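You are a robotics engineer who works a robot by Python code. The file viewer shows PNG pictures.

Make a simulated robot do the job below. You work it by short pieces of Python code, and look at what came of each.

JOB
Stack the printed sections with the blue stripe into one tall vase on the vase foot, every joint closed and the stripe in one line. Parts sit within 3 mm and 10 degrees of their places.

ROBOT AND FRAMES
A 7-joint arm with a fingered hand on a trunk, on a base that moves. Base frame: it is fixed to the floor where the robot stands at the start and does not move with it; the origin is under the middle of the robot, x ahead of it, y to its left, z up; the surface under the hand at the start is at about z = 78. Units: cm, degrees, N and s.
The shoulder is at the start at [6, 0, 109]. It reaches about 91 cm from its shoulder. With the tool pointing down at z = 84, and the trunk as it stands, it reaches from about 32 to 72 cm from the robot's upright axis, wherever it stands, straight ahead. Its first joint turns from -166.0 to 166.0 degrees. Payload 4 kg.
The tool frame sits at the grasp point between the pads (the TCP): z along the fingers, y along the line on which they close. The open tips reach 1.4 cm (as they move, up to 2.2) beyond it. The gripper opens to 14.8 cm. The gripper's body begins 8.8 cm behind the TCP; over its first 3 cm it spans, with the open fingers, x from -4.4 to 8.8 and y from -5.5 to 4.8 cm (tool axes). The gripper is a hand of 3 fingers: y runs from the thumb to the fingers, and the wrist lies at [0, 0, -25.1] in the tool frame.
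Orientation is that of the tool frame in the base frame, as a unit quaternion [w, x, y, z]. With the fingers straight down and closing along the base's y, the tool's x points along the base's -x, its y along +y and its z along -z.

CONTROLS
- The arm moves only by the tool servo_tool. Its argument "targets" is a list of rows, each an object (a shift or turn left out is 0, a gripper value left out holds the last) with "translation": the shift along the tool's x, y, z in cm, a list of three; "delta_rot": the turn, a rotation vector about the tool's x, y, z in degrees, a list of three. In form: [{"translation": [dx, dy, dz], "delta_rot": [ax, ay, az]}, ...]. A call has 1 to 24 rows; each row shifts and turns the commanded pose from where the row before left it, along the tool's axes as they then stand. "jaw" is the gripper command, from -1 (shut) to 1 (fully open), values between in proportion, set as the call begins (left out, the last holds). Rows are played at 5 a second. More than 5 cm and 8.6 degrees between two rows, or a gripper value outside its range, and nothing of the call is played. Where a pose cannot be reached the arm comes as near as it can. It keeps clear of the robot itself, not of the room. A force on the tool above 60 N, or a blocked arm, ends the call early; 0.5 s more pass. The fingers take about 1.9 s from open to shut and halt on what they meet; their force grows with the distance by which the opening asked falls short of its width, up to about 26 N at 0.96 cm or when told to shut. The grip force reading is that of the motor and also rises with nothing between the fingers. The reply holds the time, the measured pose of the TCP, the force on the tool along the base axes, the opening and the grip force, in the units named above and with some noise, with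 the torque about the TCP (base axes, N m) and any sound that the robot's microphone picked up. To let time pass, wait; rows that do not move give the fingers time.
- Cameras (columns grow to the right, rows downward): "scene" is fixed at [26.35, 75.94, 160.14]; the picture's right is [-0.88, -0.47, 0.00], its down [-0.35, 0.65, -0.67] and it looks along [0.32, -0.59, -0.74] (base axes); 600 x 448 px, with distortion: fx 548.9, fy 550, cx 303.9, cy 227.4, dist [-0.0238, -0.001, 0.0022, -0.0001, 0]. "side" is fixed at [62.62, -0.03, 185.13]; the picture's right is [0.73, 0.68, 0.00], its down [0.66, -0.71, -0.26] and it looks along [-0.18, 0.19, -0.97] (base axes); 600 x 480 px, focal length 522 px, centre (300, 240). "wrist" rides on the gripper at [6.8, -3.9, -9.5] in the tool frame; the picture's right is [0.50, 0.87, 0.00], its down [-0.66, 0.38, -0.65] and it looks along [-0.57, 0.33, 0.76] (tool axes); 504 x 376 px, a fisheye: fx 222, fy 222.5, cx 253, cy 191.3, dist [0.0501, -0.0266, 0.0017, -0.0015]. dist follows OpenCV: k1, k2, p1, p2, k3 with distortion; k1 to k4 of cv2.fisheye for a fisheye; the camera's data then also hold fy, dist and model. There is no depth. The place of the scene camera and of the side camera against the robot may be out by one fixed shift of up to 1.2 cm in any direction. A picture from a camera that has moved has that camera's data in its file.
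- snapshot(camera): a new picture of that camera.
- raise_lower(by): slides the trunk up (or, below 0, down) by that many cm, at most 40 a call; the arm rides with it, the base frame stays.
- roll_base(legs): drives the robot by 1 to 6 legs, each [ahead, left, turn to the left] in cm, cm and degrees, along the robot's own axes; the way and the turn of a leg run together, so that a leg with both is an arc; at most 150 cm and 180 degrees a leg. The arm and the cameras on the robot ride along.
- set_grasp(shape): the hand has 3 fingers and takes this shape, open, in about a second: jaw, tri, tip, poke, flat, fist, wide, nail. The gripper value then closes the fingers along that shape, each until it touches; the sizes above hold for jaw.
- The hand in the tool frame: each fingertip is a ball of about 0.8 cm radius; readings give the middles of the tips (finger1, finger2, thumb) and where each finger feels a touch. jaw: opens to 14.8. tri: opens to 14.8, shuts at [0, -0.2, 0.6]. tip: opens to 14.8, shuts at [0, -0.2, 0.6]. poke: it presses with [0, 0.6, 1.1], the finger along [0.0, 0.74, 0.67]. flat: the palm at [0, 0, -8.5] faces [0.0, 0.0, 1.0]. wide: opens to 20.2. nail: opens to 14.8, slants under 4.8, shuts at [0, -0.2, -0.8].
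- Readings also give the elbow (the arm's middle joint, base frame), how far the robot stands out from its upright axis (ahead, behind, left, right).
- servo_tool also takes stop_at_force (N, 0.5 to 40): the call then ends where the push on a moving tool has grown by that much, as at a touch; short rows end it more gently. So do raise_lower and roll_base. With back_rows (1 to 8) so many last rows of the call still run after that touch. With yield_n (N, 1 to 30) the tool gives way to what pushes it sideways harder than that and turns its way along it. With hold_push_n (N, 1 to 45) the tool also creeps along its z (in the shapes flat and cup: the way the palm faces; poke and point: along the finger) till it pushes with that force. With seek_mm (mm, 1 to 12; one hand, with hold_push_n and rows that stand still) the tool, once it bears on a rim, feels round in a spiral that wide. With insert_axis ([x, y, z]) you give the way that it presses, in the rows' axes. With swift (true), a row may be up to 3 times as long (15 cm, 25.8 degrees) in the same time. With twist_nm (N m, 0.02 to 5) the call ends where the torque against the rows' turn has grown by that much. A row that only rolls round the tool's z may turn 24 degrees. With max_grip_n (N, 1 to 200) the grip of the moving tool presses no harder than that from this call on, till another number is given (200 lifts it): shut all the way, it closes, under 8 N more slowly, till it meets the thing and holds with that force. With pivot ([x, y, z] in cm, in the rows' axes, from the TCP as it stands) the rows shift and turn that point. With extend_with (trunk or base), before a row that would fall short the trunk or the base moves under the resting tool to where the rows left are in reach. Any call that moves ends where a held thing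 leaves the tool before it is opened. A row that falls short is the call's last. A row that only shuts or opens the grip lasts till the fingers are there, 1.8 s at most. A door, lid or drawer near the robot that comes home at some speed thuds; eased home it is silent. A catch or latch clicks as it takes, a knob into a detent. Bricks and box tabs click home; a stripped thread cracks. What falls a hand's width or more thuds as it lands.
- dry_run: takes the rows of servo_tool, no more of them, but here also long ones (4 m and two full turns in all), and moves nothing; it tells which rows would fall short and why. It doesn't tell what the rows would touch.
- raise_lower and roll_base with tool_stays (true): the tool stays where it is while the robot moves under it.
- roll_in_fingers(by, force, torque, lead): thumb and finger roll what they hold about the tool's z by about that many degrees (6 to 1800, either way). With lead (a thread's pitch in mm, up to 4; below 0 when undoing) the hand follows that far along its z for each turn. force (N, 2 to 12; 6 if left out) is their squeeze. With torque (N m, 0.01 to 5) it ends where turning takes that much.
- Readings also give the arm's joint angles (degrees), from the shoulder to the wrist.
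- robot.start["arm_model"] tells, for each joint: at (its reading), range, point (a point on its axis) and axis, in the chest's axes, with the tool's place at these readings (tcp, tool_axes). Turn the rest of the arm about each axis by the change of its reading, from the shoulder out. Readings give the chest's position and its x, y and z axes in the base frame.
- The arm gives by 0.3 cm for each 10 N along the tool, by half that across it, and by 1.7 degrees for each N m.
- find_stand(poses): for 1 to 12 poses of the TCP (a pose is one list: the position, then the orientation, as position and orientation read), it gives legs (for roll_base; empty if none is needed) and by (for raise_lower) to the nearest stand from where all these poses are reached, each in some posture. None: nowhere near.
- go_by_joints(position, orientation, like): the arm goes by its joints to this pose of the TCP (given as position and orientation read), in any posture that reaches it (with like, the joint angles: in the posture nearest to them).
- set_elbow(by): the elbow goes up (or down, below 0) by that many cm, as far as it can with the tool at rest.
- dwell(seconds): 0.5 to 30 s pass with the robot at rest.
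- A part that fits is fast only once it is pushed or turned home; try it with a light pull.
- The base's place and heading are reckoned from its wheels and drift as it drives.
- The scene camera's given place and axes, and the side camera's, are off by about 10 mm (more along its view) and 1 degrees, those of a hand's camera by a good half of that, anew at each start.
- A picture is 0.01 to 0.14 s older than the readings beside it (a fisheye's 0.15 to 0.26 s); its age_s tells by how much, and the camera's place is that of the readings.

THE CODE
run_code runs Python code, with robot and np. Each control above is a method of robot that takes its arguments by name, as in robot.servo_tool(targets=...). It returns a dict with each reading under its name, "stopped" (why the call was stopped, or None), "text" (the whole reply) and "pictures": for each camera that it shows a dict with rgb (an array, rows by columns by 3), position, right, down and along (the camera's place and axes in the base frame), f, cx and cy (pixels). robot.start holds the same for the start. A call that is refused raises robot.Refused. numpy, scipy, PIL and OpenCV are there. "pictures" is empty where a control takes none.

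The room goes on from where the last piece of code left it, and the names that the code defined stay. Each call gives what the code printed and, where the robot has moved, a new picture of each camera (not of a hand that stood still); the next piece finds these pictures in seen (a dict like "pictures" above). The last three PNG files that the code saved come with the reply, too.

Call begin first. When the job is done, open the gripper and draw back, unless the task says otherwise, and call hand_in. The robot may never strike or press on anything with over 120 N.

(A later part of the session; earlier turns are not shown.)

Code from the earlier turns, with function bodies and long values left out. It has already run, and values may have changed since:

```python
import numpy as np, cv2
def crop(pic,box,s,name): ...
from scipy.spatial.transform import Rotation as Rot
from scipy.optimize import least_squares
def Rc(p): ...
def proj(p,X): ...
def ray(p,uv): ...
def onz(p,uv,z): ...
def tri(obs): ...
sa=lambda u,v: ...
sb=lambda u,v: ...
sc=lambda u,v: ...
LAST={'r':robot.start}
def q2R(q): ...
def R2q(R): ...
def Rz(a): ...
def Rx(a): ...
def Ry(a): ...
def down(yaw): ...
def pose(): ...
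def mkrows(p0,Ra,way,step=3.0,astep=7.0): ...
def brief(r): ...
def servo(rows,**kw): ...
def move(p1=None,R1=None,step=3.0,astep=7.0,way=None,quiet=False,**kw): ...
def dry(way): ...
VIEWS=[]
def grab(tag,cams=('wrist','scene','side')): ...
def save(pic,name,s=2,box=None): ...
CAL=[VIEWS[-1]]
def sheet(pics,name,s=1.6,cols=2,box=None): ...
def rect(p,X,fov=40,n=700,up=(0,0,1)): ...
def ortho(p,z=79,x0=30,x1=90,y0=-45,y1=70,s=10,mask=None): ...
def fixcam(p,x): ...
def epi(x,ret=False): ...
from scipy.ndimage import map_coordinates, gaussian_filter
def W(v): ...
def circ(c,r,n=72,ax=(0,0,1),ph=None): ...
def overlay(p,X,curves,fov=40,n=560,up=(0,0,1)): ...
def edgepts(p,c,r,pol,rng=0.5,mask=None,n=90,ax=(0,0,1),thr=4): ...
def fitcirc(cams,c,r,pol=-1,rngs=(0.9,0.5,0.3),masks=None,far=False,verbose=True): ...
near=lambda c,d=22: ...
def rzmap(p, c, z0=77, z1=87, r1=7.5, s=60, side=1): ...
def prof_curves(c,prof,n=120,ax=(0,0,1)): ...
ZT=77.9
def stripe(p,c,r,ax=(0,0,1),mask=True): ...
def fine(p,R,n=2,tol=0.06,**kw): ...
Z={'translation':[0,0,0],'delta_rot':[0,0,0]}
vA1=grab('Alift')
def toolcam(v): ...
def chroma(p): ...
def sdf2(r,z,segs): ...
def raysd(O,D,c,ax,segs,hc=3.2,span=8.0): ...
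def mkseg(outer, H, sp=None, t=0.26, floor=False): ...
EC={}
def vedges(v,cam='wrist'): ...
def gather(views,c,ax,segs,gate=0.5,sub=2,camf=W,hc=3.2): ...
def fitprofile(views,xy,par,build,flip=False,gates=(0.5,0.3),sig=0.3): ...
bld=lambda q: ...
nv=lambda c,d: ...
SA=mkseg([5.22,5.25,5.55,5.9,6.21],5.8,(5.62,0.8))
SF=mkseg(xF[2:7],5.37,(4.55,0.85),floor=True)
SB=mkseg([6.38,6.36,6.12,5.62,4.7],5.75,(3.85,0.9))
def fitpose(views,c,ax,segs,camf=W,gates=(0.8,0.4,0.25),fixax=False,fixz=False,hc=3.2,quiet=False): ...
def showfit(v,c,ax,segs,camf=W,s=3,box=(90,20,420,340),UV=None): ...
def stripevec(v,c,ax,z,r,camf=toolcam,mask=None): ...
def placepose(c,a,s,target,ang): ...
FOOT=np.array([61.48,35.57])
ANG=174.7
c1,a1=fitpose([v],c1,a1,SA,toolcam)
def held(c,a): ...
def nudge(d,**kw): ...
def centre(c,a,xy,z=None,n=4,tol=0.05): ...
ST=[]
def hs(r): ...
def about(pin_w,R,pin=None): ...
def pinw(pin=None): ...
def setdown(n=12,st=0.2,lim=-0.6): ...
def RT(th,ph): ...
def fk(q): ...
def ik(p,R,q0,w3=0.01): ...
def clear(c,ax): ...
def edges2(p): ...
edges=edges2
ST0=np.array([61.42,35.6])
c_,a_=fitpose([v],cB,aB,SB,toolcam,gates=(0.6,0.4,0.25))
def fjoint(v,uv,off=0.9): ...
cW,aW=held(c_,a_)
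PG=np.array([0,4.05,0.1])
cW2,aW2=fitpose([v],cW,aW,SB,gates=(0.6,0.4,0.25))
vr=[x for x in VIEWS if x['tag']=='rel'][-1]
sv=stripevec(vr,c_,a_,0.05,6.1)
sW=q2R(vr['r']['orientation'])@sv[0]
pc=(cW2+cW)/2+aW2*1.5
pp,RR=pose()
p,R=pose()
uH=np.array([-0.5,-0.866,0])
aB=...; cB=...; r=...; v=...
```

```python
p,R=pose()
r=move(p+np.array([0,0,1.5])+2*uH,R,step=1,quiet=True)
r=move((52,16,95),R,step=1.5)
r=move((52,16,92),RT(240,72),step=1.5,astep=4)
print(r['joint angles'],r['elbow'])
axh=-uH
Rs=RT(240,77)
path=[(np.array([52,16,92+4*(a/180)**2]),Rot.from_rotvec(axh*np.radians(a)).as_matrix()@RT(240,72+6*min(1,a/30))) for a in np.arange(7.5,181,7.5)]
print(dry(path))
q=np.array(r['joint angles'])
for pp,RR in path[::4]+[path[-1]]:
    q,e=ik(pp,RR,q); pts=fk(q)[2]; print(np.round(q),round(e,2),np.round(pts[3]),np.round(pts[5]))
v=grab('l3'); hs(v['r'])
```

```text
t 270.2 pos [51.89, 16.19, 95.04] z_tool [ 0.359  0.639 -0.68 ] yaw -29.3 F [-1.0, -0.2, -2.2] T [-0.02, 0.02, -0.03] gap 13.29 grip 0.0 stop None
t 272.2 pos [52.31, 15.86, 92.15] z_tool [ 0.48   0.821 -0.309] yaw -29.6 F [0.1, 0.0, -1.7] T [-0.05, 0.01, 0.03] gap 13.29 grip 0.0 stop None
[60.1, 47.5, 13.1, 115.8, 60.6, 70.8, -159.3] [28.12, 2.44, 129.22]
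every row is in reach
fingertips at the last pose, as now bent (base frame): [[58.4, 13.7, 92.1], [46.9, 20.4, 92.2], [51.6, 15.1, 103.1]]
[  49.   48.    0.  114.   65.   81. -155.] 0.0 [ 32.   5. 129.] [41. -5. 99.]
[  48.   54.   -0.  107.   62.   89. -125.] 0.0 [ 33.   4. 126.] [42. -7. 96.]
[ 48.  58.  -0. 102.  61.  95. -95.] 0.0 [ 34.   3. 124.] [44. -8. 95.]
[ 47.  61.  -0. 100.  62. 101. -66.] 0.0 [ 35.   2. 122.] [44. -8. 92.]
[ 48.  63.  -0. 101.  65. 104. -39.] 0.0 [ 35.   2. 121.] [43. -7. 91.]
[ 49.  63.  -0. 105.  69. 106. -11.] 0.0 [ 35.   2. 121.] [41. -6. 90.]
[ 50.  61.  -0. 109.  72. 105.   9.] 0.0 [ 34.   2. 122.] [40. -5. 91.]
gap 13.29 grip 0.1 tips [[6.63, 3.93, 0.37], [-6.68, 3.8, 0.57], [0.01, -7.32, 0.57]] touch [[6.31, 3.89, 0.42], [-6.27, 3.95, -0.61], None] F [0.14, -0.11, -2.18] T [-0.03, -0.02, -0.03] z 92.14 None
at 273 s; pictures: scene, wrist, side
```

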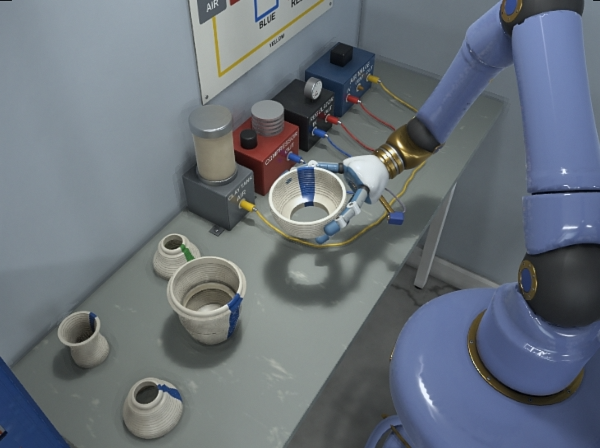

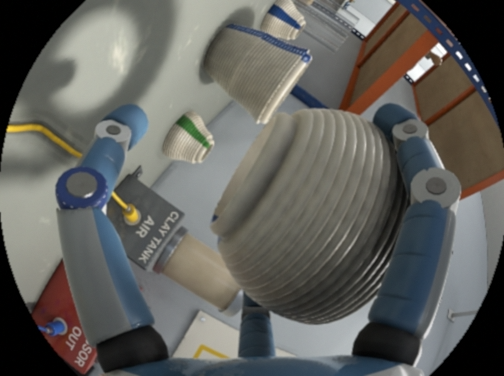

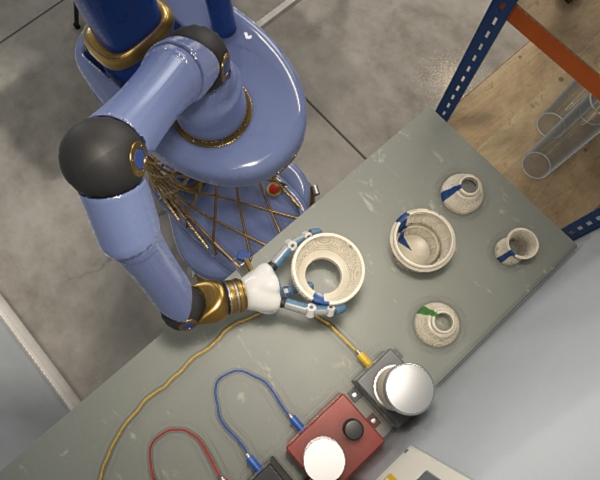

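```python
pics=[]
for k in range(4):
    r=move(way=path[6*k:6*k+6],astep=4.5,quiet=True)
    v=grab('roll'); hs(v['r']); print(v['r']['joint angles'],r['stopped']); pics.append(v['wrist'])
    t=v['r'].get('touch')
    if r['stopped'] or not t or t[0] is None or t[1] is None: break
    print(robot.set_elbow(by=10)['elbow']) if v['r']['elbow'][2]<117 else None
sheet(pics,'a.png',1.5)
```

```text
gap 13.29 grip 0.0 tips [[6.72, 3.91, 0.5], [-6.68, 3.8, 0.57], [0.01, -7.32, 0.57]] touch [[6.25, 3.98, 0.42], [-6.28, 3.88, -0.62], None] F [0.06, -0.15, -1.89] T [0.01, 0.06, -0.04] z 92.01 None
[54.1, 55.6, 7.2, 105.5, 57.7, 86.1, -114.7] None
gap 13.31 grip 0.1 tips [[6.72, 3.91, 0.5], [-6.68, 3.8, 0.57], [0.01, -7.32, 0.57]] touch [[6.26, 4.0, 0.43], [-6.28, 3.91, -0.61], None] F [0.2, 0.04, -2.29] T [0.03, 0.07, 0.01] z 92.98 None
[50.4, 60.9, 3.5, 99.9, 59.7, 97.5, -71.8] None
gap 13.3 grip 0.1 tips [[6.72, 3.91, 0.5], [-6.68, 3.8, 0.57], [0.01, -7.32, 0.57]] touch [[6.23, 3.99, 0.37], [-6.25, 3.94, -0.54], None] F [0.01, -0.34, -2.24] T [0.01, 0.04, -0.01] z 94.3 None
[52.8, 63.2, 5.7, 101.7, 63.2, 100.9, -29.7] None
gap 13.3 grip 0.0 tips [[6.66, 3.94, 0.34], [-6.68, 3.8, 0.57], [0.01, -7.32, 0.57]] touch [[6.33, 3.99, 0.31], [-6.3, 3.93, -0.58], None] F [0.08, -0.28, -1.69] T [-0.01, 0.02, 0.0] z 96.02 None
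[56.9, 61.4, 8.1, 109.2, 68.0, 99.3, 12.0] None
at 286 s; pictures: scene, wrist, side, a.png
```

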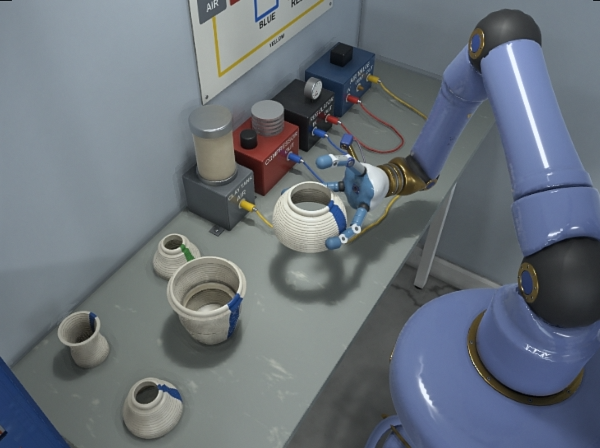

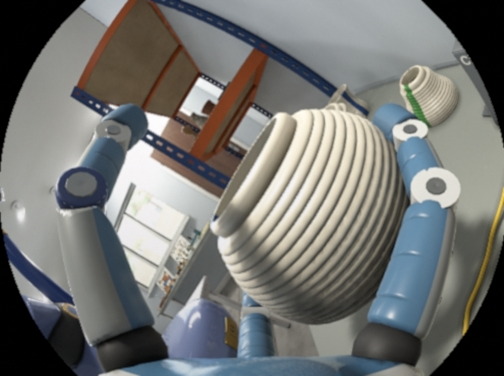

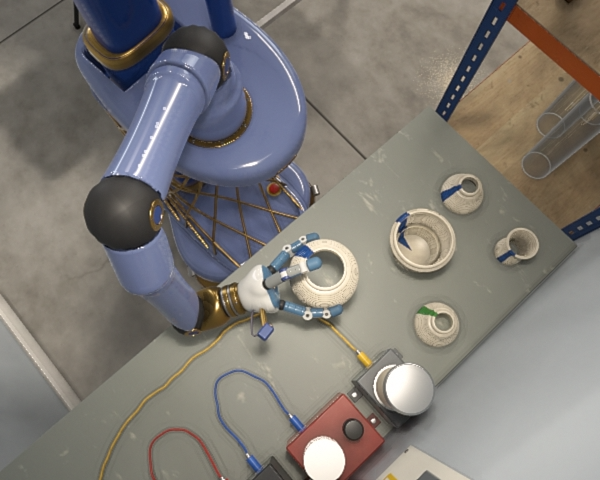

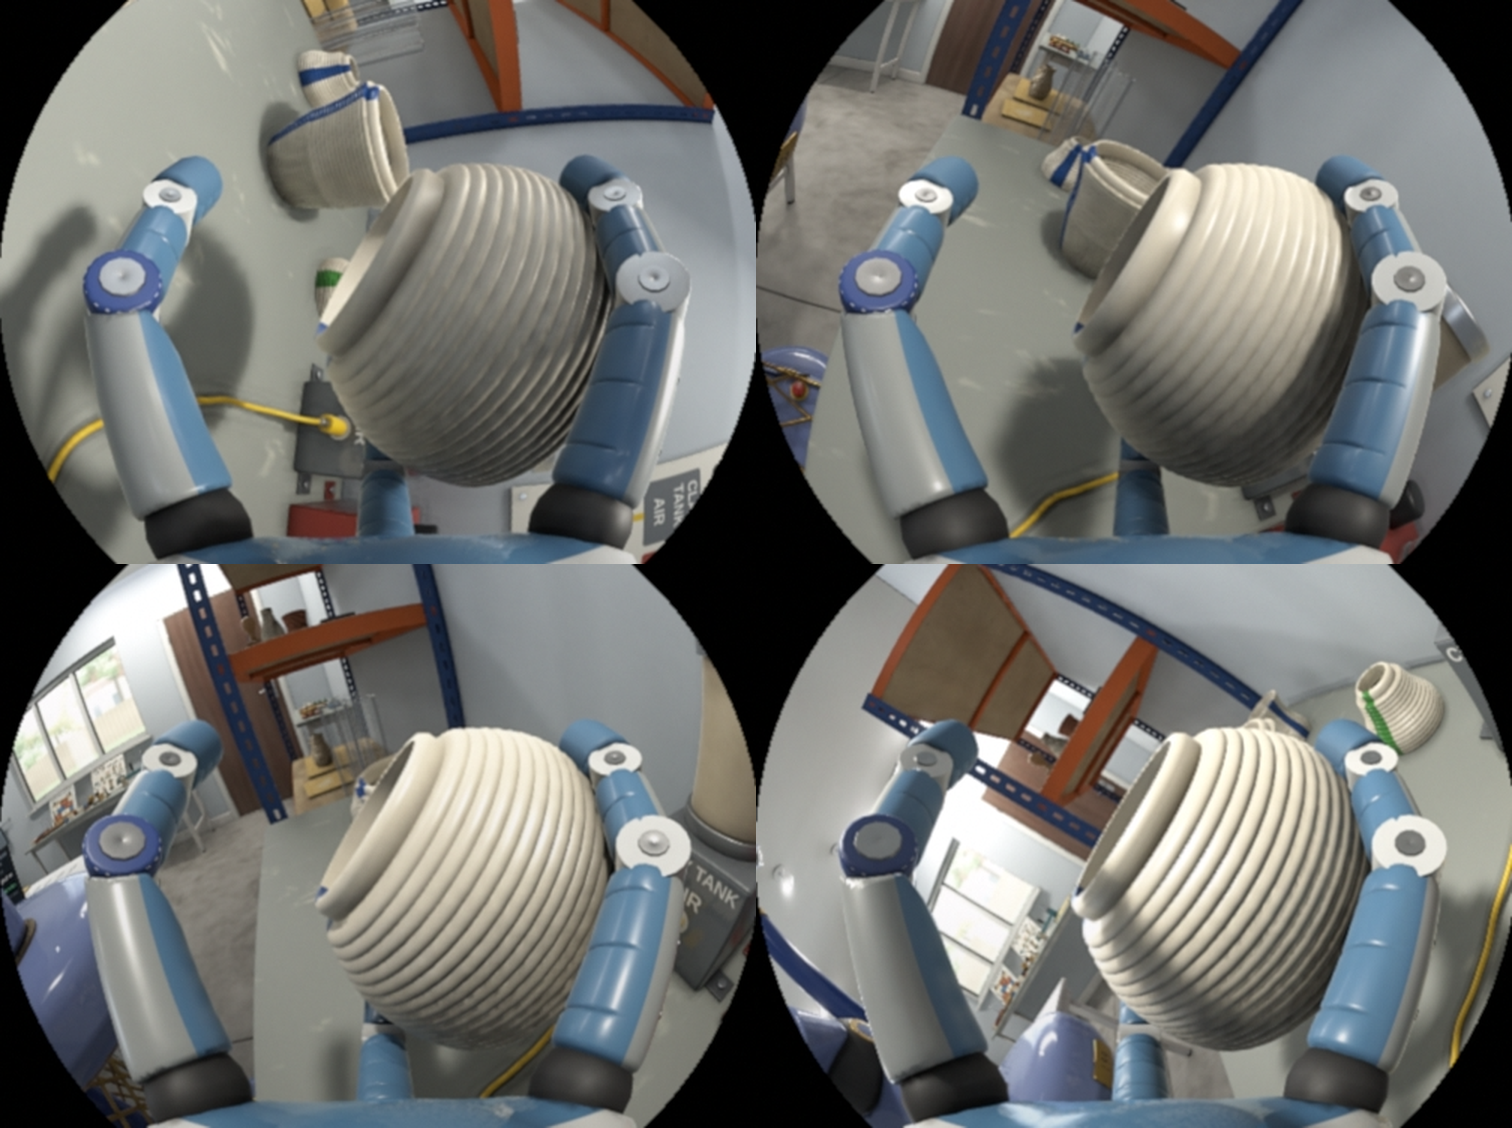

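```python
vR=v
ims=[]
for cam in ('scene','side'):
    p=vR[cam]; im=gaussian_filter(p['rgb'].astype(float),(0.6,0.6,0)); c=chroma(p)
    ims.append(np.dstack([np.clip(c*2500+110,0,255).astype(np.uint8)]*3))
c=chroma(vR['scene']); print(c[225:235,285:300].mean(),c[320:330,190:200].mean(),c[380:400,230:260].mean(),c[352:358,190:200].mean())
c=chroma(vR['side']); print(c[285:295,335:345].mean(),c[320:330,380:400].mean(),c[200:210,360:380].mean())
sheet(ims,'a.png',1.5)
```

```text
-6.37274307405922e-05 0.0022450565852979746 -0.026606055360901937 -0.02796996921765137
0.03143015934410298 0.010391679005686893 0.011921690623359793
at 286 s; pictures: a.png
```

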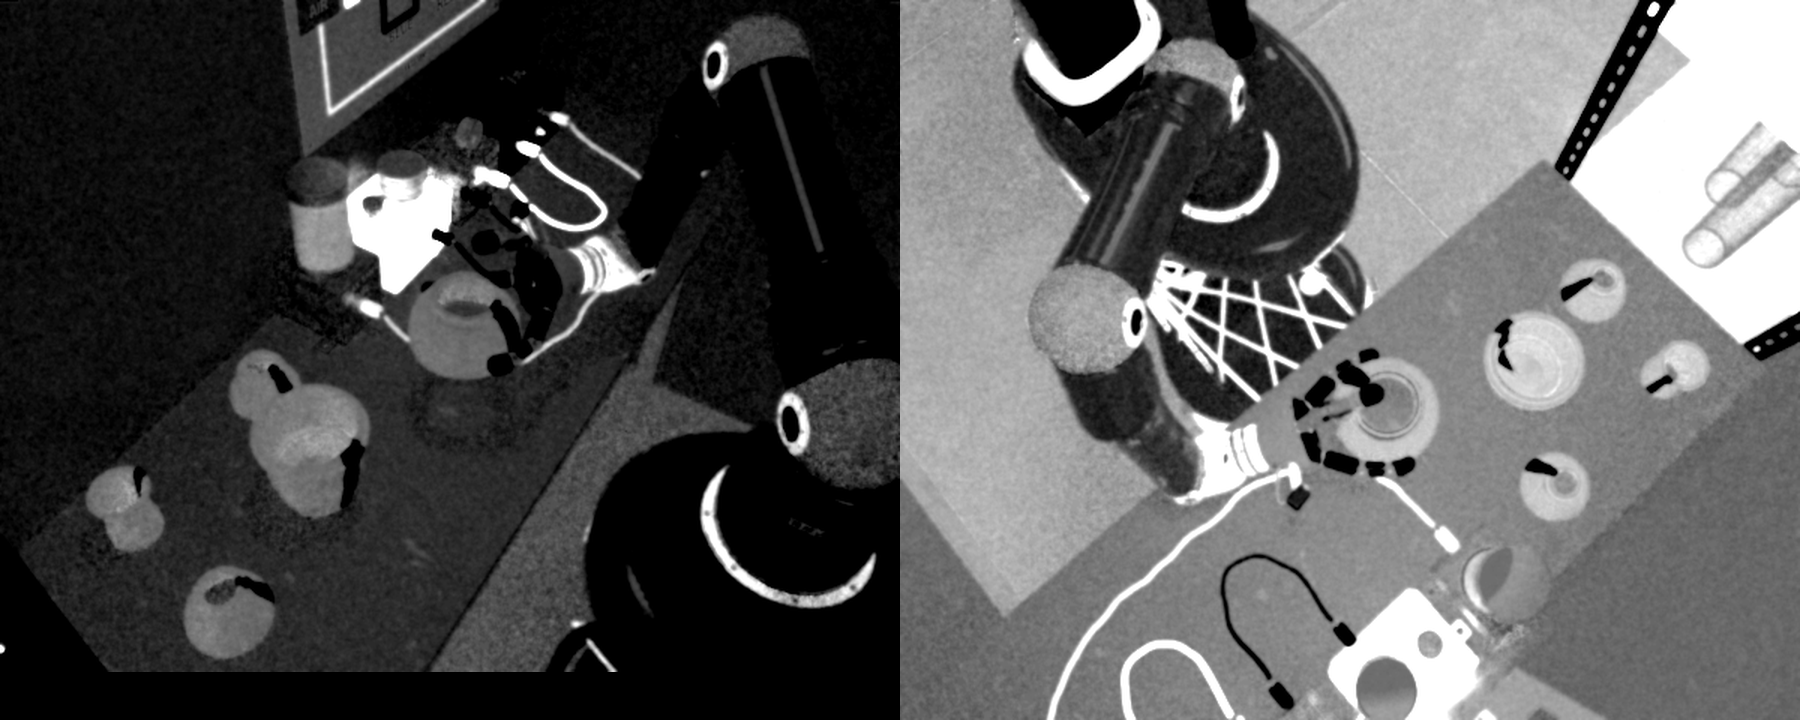

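```python
tag=lambda t,k=-1:[x for x in VIEWS if x['tag']==t][k]
cand=CAL+ST
nv2=lambda c,d:[v for v in cand if np.hypot(*(v['wrist']['position'][:2]-np.array(c[:2])))<d]
xC=fitprofile(nv2((61,53),32),(61.3,53.0),[4.65,4.3,3.7,3.2,2.9,5.6,2.25,0.85],bld,gates=(1.0,0.5,0.3),sig=0.5)
xN=fitprofile(nv2((76,50),36),(76.6,49.9),[2.9,2.8,2.45,2.35,2.6,3.1,7.5],lambda q:mkseg(q[:-1],q[-1]),gates=(1.0,0.5,0.3),sig=0.5)
SC=bld(xC[2:]); SN=mkseg(xN[2:-1],xN[-1])
ims=[showfit(CAL[1],(*xC[:2],ZT),(0,0,1),SC,s=6,box=(310,110,420,220)),showfit(CAL[2],(*xC[:2],ZT),(0,0,1),SC,s=6,box=(180,160,290,270)),showfit(CAL[1],(*xN[:2],ZT),(0,0,1),SN,s=6,box=(225,180,335,290)),showfit(CAL[4],(*xN[:2],ZT),(0,0,1),SN,s=6,box=(380,40,490,150))]
sheet(ims,'a.png',0.8)
```

```text
[60.94 52.74  4.29  4.51  4.08  3.19  3.11  4.57  2.66  2.71] 301 med 0.065
[76.27 49.49  2.75  2.92  2.52  2.41  2.48  3.23  7.6 ] 269 med 0.058
at 286 s; pictures: a.png
```

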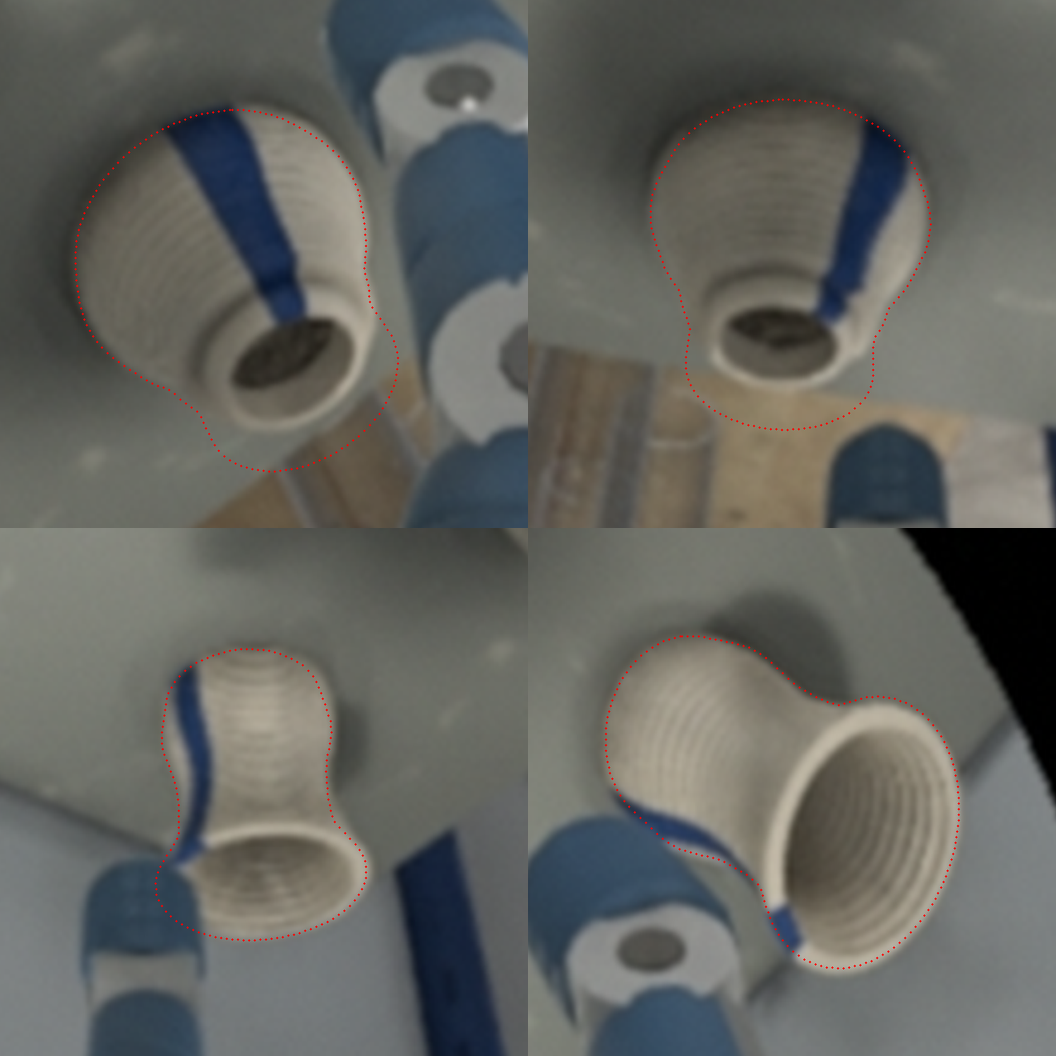

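```python
WB={'scene':1.046,'side':0.978}
def vedges(v,cam='wrist'):
    k=(id(v),cam)
    if k not in EC:
        p=dict(v[cam])
        if cam in WB: p['rgb']=p['rgb'].astype(float)*[WB[cam],1,1]
        EC[k]=edges(p)
    return EC[k]
def inworld(v,c,a):
    R=q2R(v['r']['orientation']); return np.array(v['r']['position'])+R@c,R@a
up=np.array([0,0,1.]); v0=VIEWS[0]
OBJ=[(v0,(*FOOT,ZT),up,SF),(v0,(52.16,-9.6,ZT),up,SA),(v0,(54.05,14.34,84.62),-up,SB),(v0,(*xN[:2],ZT),up,SN),(vR,(*ST0,83.25),up,SA),(vR,(*FOOT,ZT),up,SF),
 (tag('Acarry'),*inworld(tag('Acarry'),c1,a1),SA),(vA1,*inworld(vA1,np.array([-0.34,1.05,4.79]),np.array([0.015,-0.199,-0.98])),SA),
 (tag('b5'),*inworld(tag('b5'),np.array([-0.05,3.55,-1.08]),np.array([0.008,0.082,0.997])),SB),(tag('pre'),(cW+cW2)/2,aW2,SB)]
FX={}
for cam,pts in (('scene',[sa(594,612),sa(1140,116),sa(933,366),sa(137,695)]),('side',[sb(866,334),sb(195,816),sb(524,512),sb(1236,326)])):
    X=np.array([(*FOOT,84.1),(52.16,-9.6,84.4),(54.05,14.34,84.6),(*xN[:2],85.4)]); p=v0[cam]
    x=least_squares(lambda x:np.r_[(proj(fixcam(p,x),X)-np.array(pts)).ravel(),x*0.5],np.zeros(6)).x
    for gate in (0.6,0.35,0.25):
        data=[]; q=fixcam(p,x)
        for vv,c,a,S in OBJ:
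            e=vedges(vv,cam); d=ray(q,e); cc=np.array(c)+3*np.array(a)-q['position']; k=np.linalg.norm(np.cross(d,cc),axis=1)<8.5; e=e[k];d=d[k]
            s_=raysd(np.tile(q['position'],(len(d),1)),d,c,a,S)[0]; data.append(e[(abs(s_)<gate)&(s_>-0.24)][::2])
        def f(x):
            q=fixcam(p,x[:6]); out=[raysd(np.tile(q['position'],(len(e),1)),ray(q,e),c,a,S)[0] for e,(vv,c,a,S) in zip(data,OBJ) if len(e)]
            return np.r_[np.concatenate(out),x*0.05]
        s=least_squares(f,x,loss='cauchy',f_scale=0.08,max_nfev=15); x=s.x
    FX[cam]=x; print(cam,np.round(x,2),[len(e) for e in data],np.median(abs(s.fun)),np.median(s.fun))
def CAMW(v,cam): return W(v) if cam=='wrist' else fixcam(v[cam],FX[cam])
sheet([showfit(vR,(*ST0,83.25),up,SA,lambda v:CAMW(v,'scene'),s=6,box=(150,240,270,360)),showfit(vR,(*ST0,83.25),up,SA,lambda v:CAMW(v,'side'),s=6,box=(365,180,485,300))],'a.png',1)
```

```text
scene [ 0.58 -0.47 -0.09  0.3  -1.99  0.32] [76, 83, 89, 70, 59, 31, 88, 70, 73, 45] 0.056066927853992615 0.0069509047422327275
side [-0.33 -0.1  -0.04 -0.31 -0.02  0.35] [71, 133, 74, 64, 64, 20, 75, 36, 58, 59] 0.08218368321924335 0.01746409558786655
at 286 s; pictures: a.png
```

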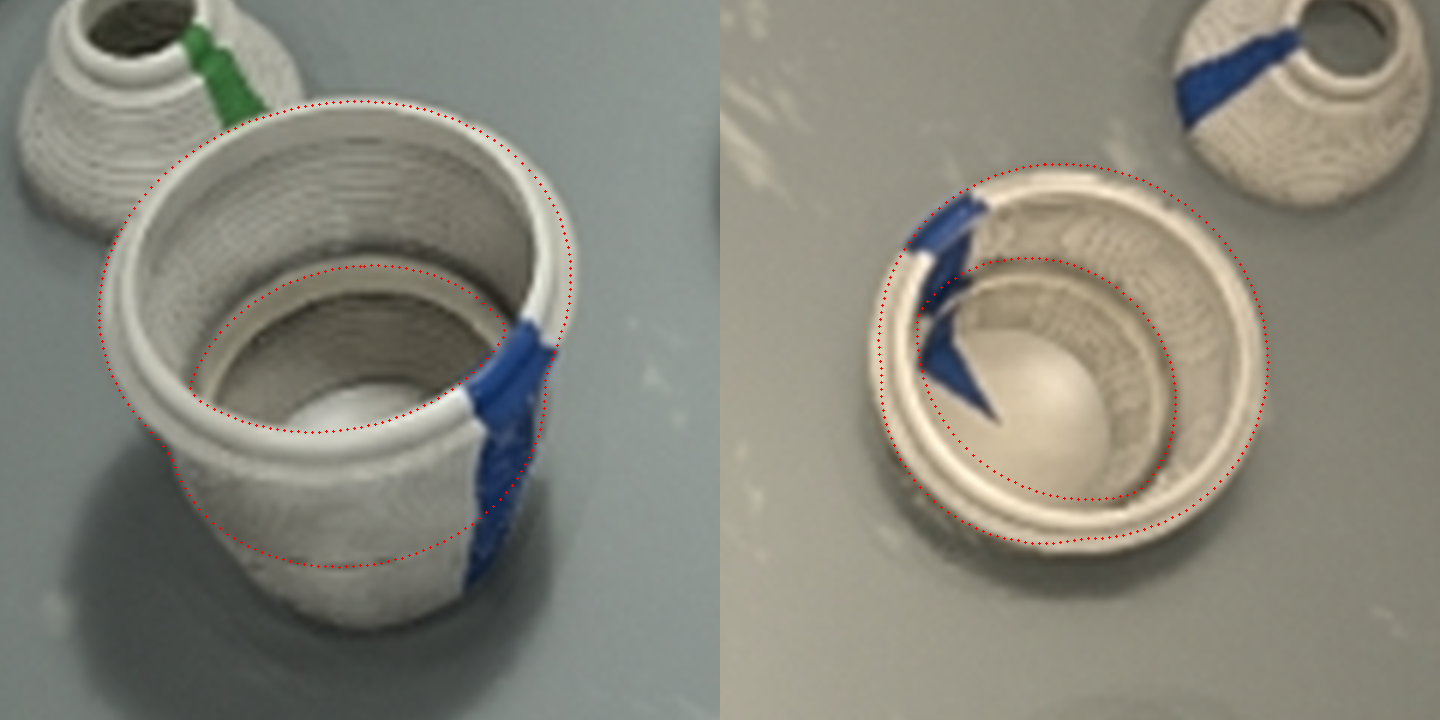

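```python
def totool(p,v):
    R=q2R(v['r']['orientation']); t=np.array(v['r']['position']); q=dict(p); q['position']=R.T@(p['position']-t)
    for k in('right','down','along'): q[k]=R.T@p[k]
    return q
def mfit(items,c,ax,segs,tool=False,gates=(0.6,0.35,0.25),fixax=False,fixz=False,hc=3.2,quiet=False):
    c=np.array(c,float);ax=np.array(ax,float);ax/=np.linalg.norm(ax)
    u=np.cross(ax,[1,0,0] if abs(ax[0])<.8 else [0,1,0]);u/=np.linalg.norm(u);w=np.cross(ax,u)
    def geo(x):
        a=ax+(0 if fixax else (x[3]*u+x[4]*w)/5);a=a/np.linalg.norm(a); m=c+ax*hc+x[:3]*[1,1,0 if fixz else 1]; return m-a*hc,a
    Os=[];Ds=[];Ids=[]
    for i,(v,cam) in enumerate(items):
        p=CAMW(v,cam); p=totool(p,v) if tool else p
        d=ray(p,vedges(v,cam)); cc=c+ax*hc-p['position']; k=(np.linalg.norm(np.cross(d,cc),axis=1)<9)&(d@cc>0)
        Ds.append(d[k]);Os.append(np.tile(p['position'],(k.sum(),1)));Ids+=[i]*k.sum()
    O=np.vstack(Os);D=np.vstack(Ds);Ids=np.array(Ids); x=np.zeros(5)
    for gate in gates:
        s_=raysd(O,D,*geo(x),segs,hc)[0]; g=(abs(s_)<gate)&(s_>-0.24)
        s=least_squares(lambda x:np.r_[raysd(O[g],D[g],*geo(x),segs,hc)[0],x*0.02],x,loss='cauchy',f_scale=0.07,max_nfev=20); x=s.x
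    c2,a2=geo(x)
    if not quiet: print('c',np.round(c2,2),'ax',np.round(a2,3),'n',np.bincount(Ids[g]),'med',np.round(np.median(abs(s.fun)),3))
    return c2,a2
for vv in (ST[1],tag('b4'),tag('b5'),tag('l3'),vR):
    mfit([(vv,'scene'),(vv,'side')],(*ST0,83.25),up,SA,fixax=True,fixz=True)
rolls=[x for x in VIEWS if x['tag']=='roll']
g0=((-0.05,5.6,-0.2),(0,-0.977,0.213))
cB,aB=mfit([(x,'wrist') for x in rolls+[tag('l3')]],*g0,SB,tool=True)
mfit([(x,c) for x in rolls+[tag('l3')] for c in ('scene','side')],*g0,SB,tool=True)
mfit([(vR,c) for c in ('scene','side')],*g0,SB,tool=True)
cB,aB=mfit([(x,c) for x in rolls[-2:] for c in ('wrist','scene','side')],*g0,SB,tool=True)
print(held(cB,aB))
for cam in ('scene','side'):
    for z,rr in ((6.55,3.6),(4.3,5.62),(2.9,6.12)):
        print(cam,stripe(CAMW(vR,cam),held(cB,aB)[0]+held(cB,aB)[1]*z,rr,held(cB,aB)[1]))
sheet([showfit(vR,cB,aB,SB,toolcam,box=(180,70,460,350)),showfit(vR,*held(cB,aB),SB,lambda v:CAMW(v,'scene'),s=7,box=(255,150,375,270)),showfit(vR,*held(cB,aB),SB,lambda v:CAMW(v,'side'),s=7,box=(260,210,380,330))],'a.png',0.7,3)
```

```text
c [61.52 35.56 83.25] ax [0. 0. 1.] n [102 155] med 0.07
c [61.49 35.58 83.25] ax [0. 0. 1.] n [117 167] med 0.064
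c [61.51 35.32 83.25] ax [0. 0. 1.] n [47 90] med 0.051
c [61.5  35.36 83.25] ax [0. 0. 1.] n [114 178] med 0.074
c [61.52 35.36 83.25] ax [0. 0. 1.] n [117 177] med 0.066
c [-0.08  5.73 -0.26] ax [ 0.034 -0.99   0.135] n [212  70 197 208 210] med 0.075
c [-0.05  5.79 -0.29] ax [ 0.02  -0.983  0.182] n [114 189  54 113 186 126 180 194 117 206] med 0.066
c [-0.04  5.77 -0.27] ax [ 0.028 -0.982  0.189] n [188 196] med 0.05
c [-0.06  5.74 -0.22] ax [ 0.027 -0.984  0.178] n [198 186 126 205 189 193] med 0.053
(array([52.42, 16.99, 90.37]), array([ 0.009, -0.044,  0.999]))
scene (np.float64(-177.8), np.float64(29.0))
scene (np.float64(-180.0), np.float64(27.5))
scene (np.float64(-178.2), np.float64(29.0))
side (np.float64(-178.8), np.float64(23.0))
side (np.float64(-178.0), np.float64(24.5))
side (np.float64(-179.0), np.float64(22.5))
at 286 s; pictures: a.png
```

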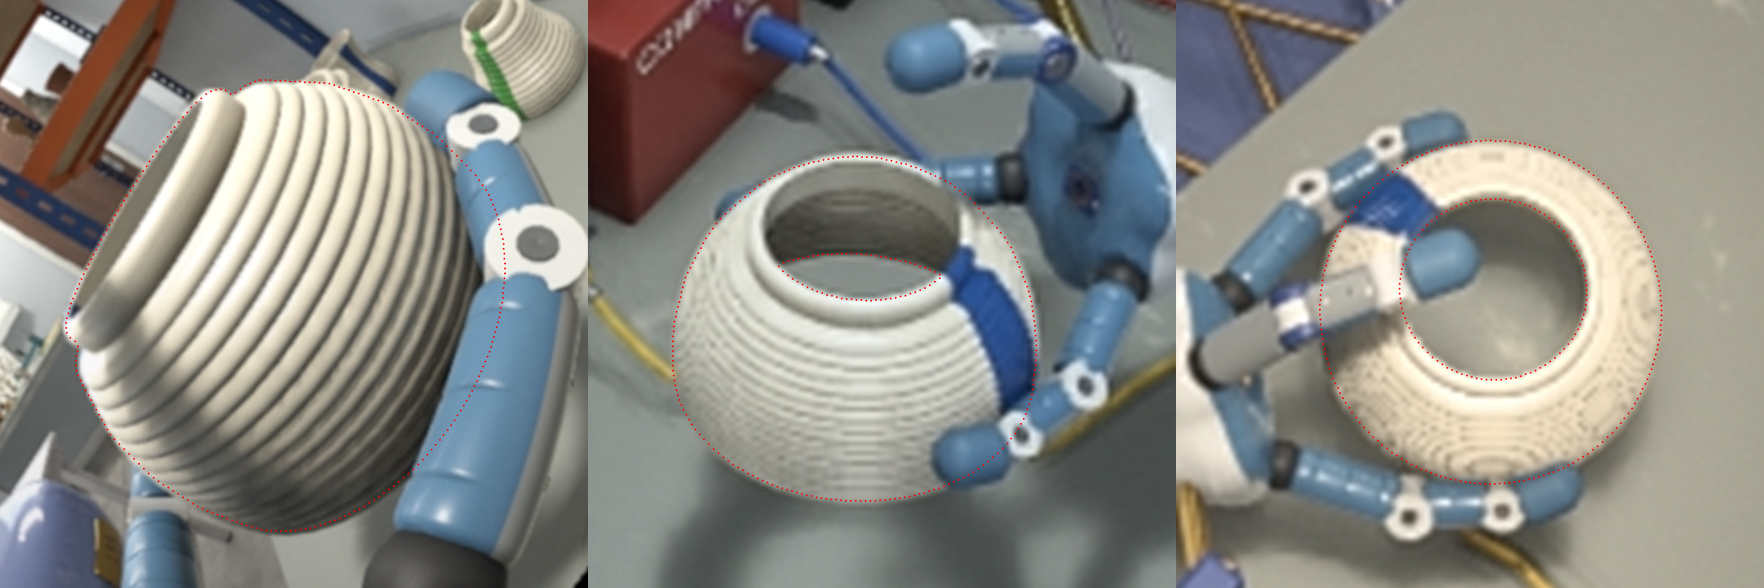

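```python
def shift(a,b,box):
    A=cv2.cvtColor(a['rgb'],cv2.COLOR_RGB2GRAY).astype(np.float32)[box[1]:box[3],box[0]:box[2]];B=cv2.cvtColor(b['rgb'],cv2.COLOR_RGB2GRAY).astype(np.float32)[box[1]:box[3],box[0]:box[2]]
    try: return np.round(cv2.findTransformECC(A,B,np.eye(2,3,dtype=np.float32),cv2.MOTION_TRANSLATION)[1][:,2],2)
    except Exception as e: return None
va=tag('b4')
for vv in (tag('b5'),tag('pre'),tag('l3'),vR):
    print(vv['tag'],'side ring',shift(va['side'],vv['side'],(420,238,462,278)),'side foot tip',shift(va['side'],vv['side'],(400,236,418,256)),'cone',shift(va['side'],vv['side'],(436,170,488,210)),'scene ring',shift(va['scene'],vv['scene'],(218,285,250,320)),'scene foot',shift(va['scene'],vv['scene'],(205,328,242,350)))
sheet([va['side'],vR['side']],'a.png',8,2,(380,198,470,288))
sheet([va['scene'],vR['scene']],'b.png',7,2,(155,250,260,355))
```

```text
b5 side ring [-0.23  0.42] side foot tip [4.23 5.24] cone [-4.18 -0.01] scene ring [-0.35  0.55] scene foot [0.07 0.12]
pre side ring [ 7.87 -4.48] side foot tip None cone [ 0.04 -0.03] scene ring None scene foot [ 0.07 -0.22]
l3 side ring [-0.59  1.01] side foot tip [-0.9  -0.36] cone [-0.03  0.03] scene ring [ 0.43 -0.96] scene foot [ 0.21 -0.54]
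roll side ring [-0.61  1.01] side foot tip [-0.91 -0.36] cone [-0.02  0.03] scene ring [ 0.43 -0.93] scene foot [ 0.   -0.28]
at 286 s; pictures: a.png, b.png
```

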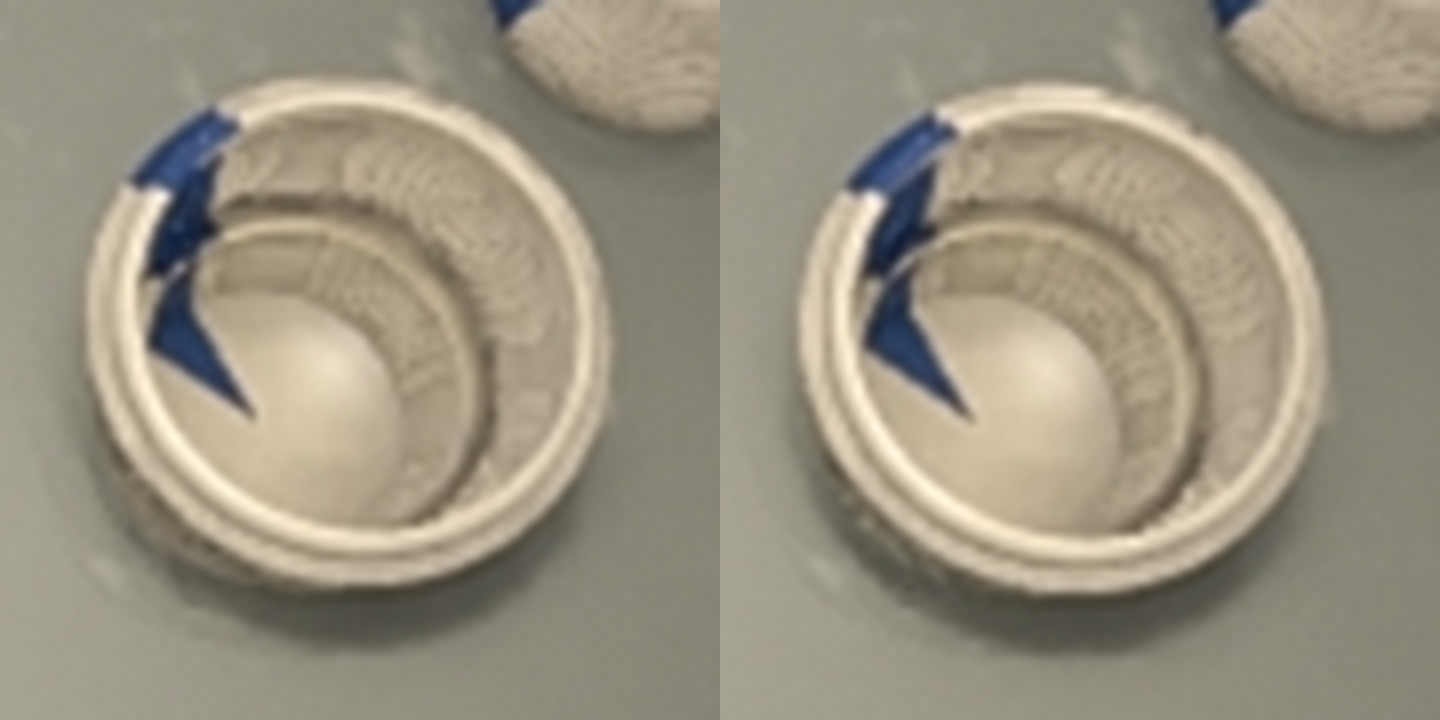

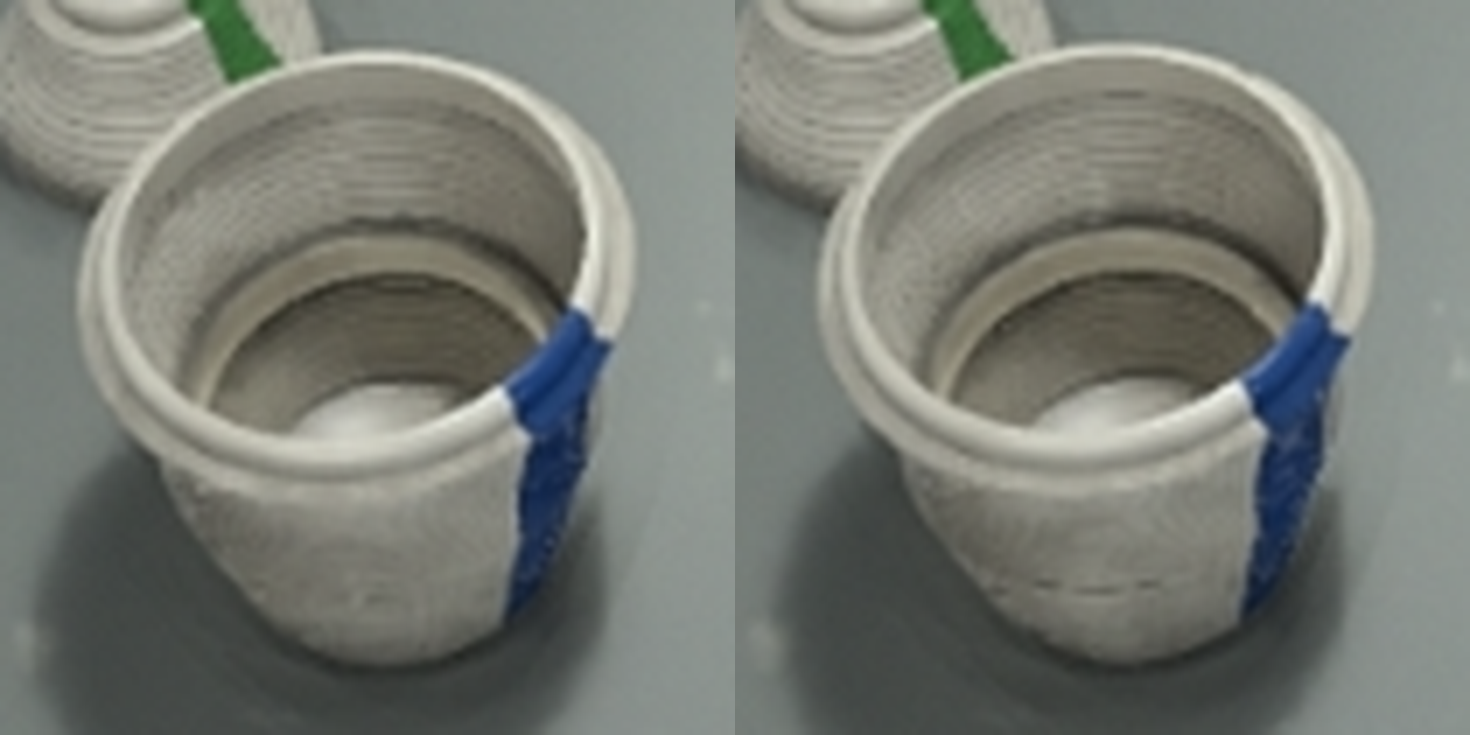

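```python
p,R=pose(); hc_,ha_=held(cB,aB)
sBv=R.T@circ((0,0,0),1,ax=ha_,ph=np.radians([-178.7]))[0]
TB=np.array([61.46,35.47])
pf,Rf=placepose(cB,aB,sBv,(*TB,89.05),ANG); print(pf,Rf[:,2],'wrist',pf-25.1*Rf[:,2])
way=[(p+[0,0,2.5],Rf),(pf+[0,0,3.5],Rf)]
print(dry(way+[(pf,Rf)]))
r=move(way=way,step=1.2,astep=3,stop_at_force=4)
r=move(pf+[0,0,1.9],Rf,step=0.6,stop_at_force=3)
v=grab('Bover'); hs(v['r']); print(v['r']['joint angles'],v['r']['elbow'],held(cB,aB))
c_,a_=mfit([(v,c) for c in ('wrist','scene','side')],cB,aB,SB,tool=True,gates=(0.3,0.2))
sheet([rect(CAMW(v,'scene'),(*TB,89),16),rect(CAMW(v,'side'),(*TB,89),16,up=(1,0,0))],'a.png',1)
```

```text
[60.90929331 34.87753274 94.7336912 ] [0.57893395 0.79561914 0.17839749] wrist [46.37805129 14.90749221 90.25591426]
every row is in reach
fingertips at the last pose, as now bent (base frame): [[67.0, 31.7, 91.2], [56.4, 39.6, 91.0], [60.3, 34.4, 102.1]]
t 295.8 pos [60.81, 34.95, 98.23] z_tool [0.578 0.795 0.181] yaw -44.0 F [-0.2, 0.3, -2.4] T [0.0, -0.02, -0.01] gap 13.3 grip 0.0 stop None
t 297.0 pos [60.91, 34.84, 96.81] z_tool [0.577 0.797 0.178] yaw -46.8 F [0.5, 0.3, -2.5] T [-0.02, -0.02, 0.01] gap 13.3 grip 0.0 stop None
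gap 13.31 grip 0.1 tips [[6.77, 3.94, 0.52], [-6.68, 3.8, 0.57], [0.01, -7.32, 0.57]] touch [[6.26, 3.87, 0.41], [-6.12, 3.89, -0.62], None] F [0.09, -0.09, -2.31] T [0.01, -0.01, 0.0] z 96.81 None
[40.2, 60.2, 22.9, 122.6, 97.4, 80.7, -5.1] [38.35, 6.5, 122.41] (array([61.48, 35.42, 91.13]), array([-0.005,  0.004,  1.   ]))
c [ 0.13  5.99 -0.37] ax [ 0.013 -0.992  0.129] n [194  99  74] med 0.043
at 297 s; pictures: scene, wrist, side, a.png
```

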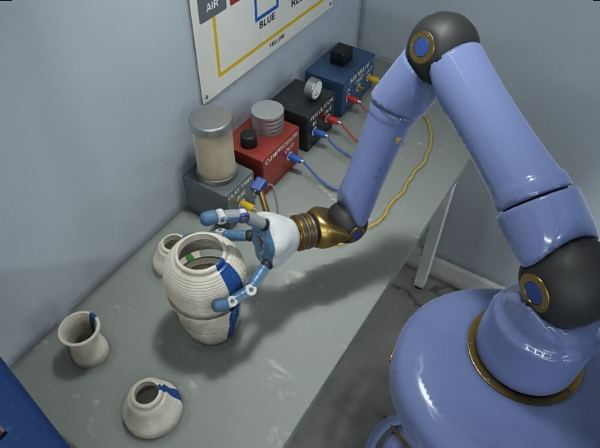

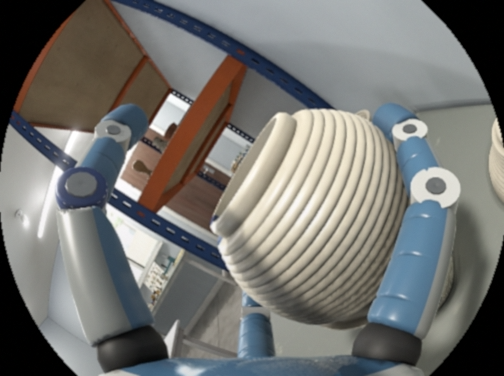

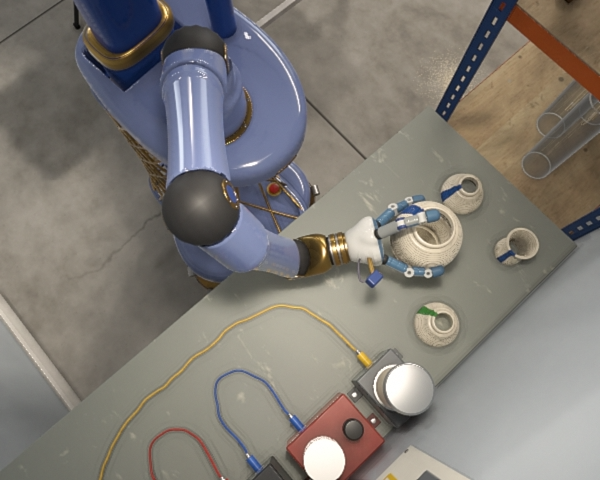

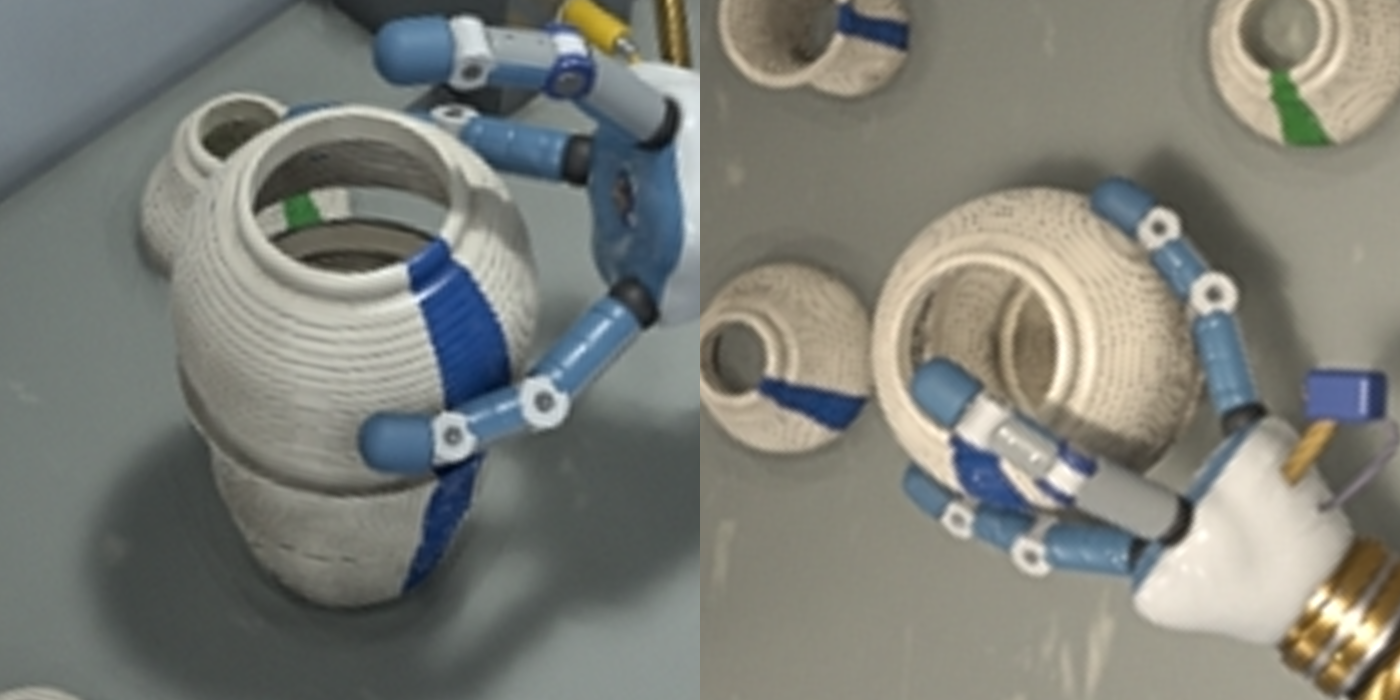

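```python
centre(cB,aB,TB,90.35,tol=0.07)
for i in range(14):
    r=nudge((0,0,-0.15),stop_at_force=3); r=robot.dwell(seconds=0.8); LAST['r']=r
    F=np.array(r['mean force']); print(held(cB,aB)[0],F,r['torque'])
    if F[2]>-0.3: break
    if np.hypot(*F[:2])>0.7: nudge(np.r_[F[:2]/np.hypot(*F[:2])*0.08,0])
v=grab('Bset'); hs(v['r'])
sheet([rect(CAMW(v,'scene'),(*TB,89),16),rect(CAMW(v,'side'),(*TB,89),16,up=(1,0,0))],'a.png',1)
```

```text
held (array([61.51, 35.48, 90.31]), array([-0.005,  0.004,  1.   ]))
[61.47 35.57 90.24] [ 0.39  0.28 -1.92] [-0.02, 0.01, 0.0]
[61.45 35.44 90.09] [ 0.    0.06 -2.11] [-0.05, 0.0, 0.0]
[61.5  35.49 89.88] [-0.17 -0.04 -2.23] [0.0, 0.02, -0.03]
[61.45 35.4  89.75] [ 0.22 -0.06 -2.18] [-0.04, 0.02, -0.02]
[61.42 35.45 89.67] [ 0.18  0.08 -2.33] [-0.01, -0.03, 0.01]
[61.49 35.26 89.55] [-0.47  0.24 -2.12] [-0.04, 0.05, -0.03]
[61.34 35.5  89.2 ] [-0.16  0.21 -2.21] [0.01, 0.05, -0.03]
[61.48 35.4  89.08] [-0.21 -0.11 -1.37] [0.03, 0.04, 0.01]
[61.48 35.41 89.03] [-0.19 -0.03 -1.21] [0.08, 0.0, 0.03]
[61.41 35.37 89.04] [ 0.41 -0.13  0.63] [0.12, 0.09, 0.0]
gap 13.28 grip 0.1 tips [[6.71, 3.88, 0.32], [-6.59, 3.7, 0.58], [0.01, -7.32, 0.57]] touch [[6.31, 3.89, 0.38], [-6.22, 3.75, -0.64], None] F [-0.03, -0.38, 0.61] T [0.09, 0.08, 0.02] z 94.72 None
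at 315 s; pictures: scene, wrist, side, a.png
```

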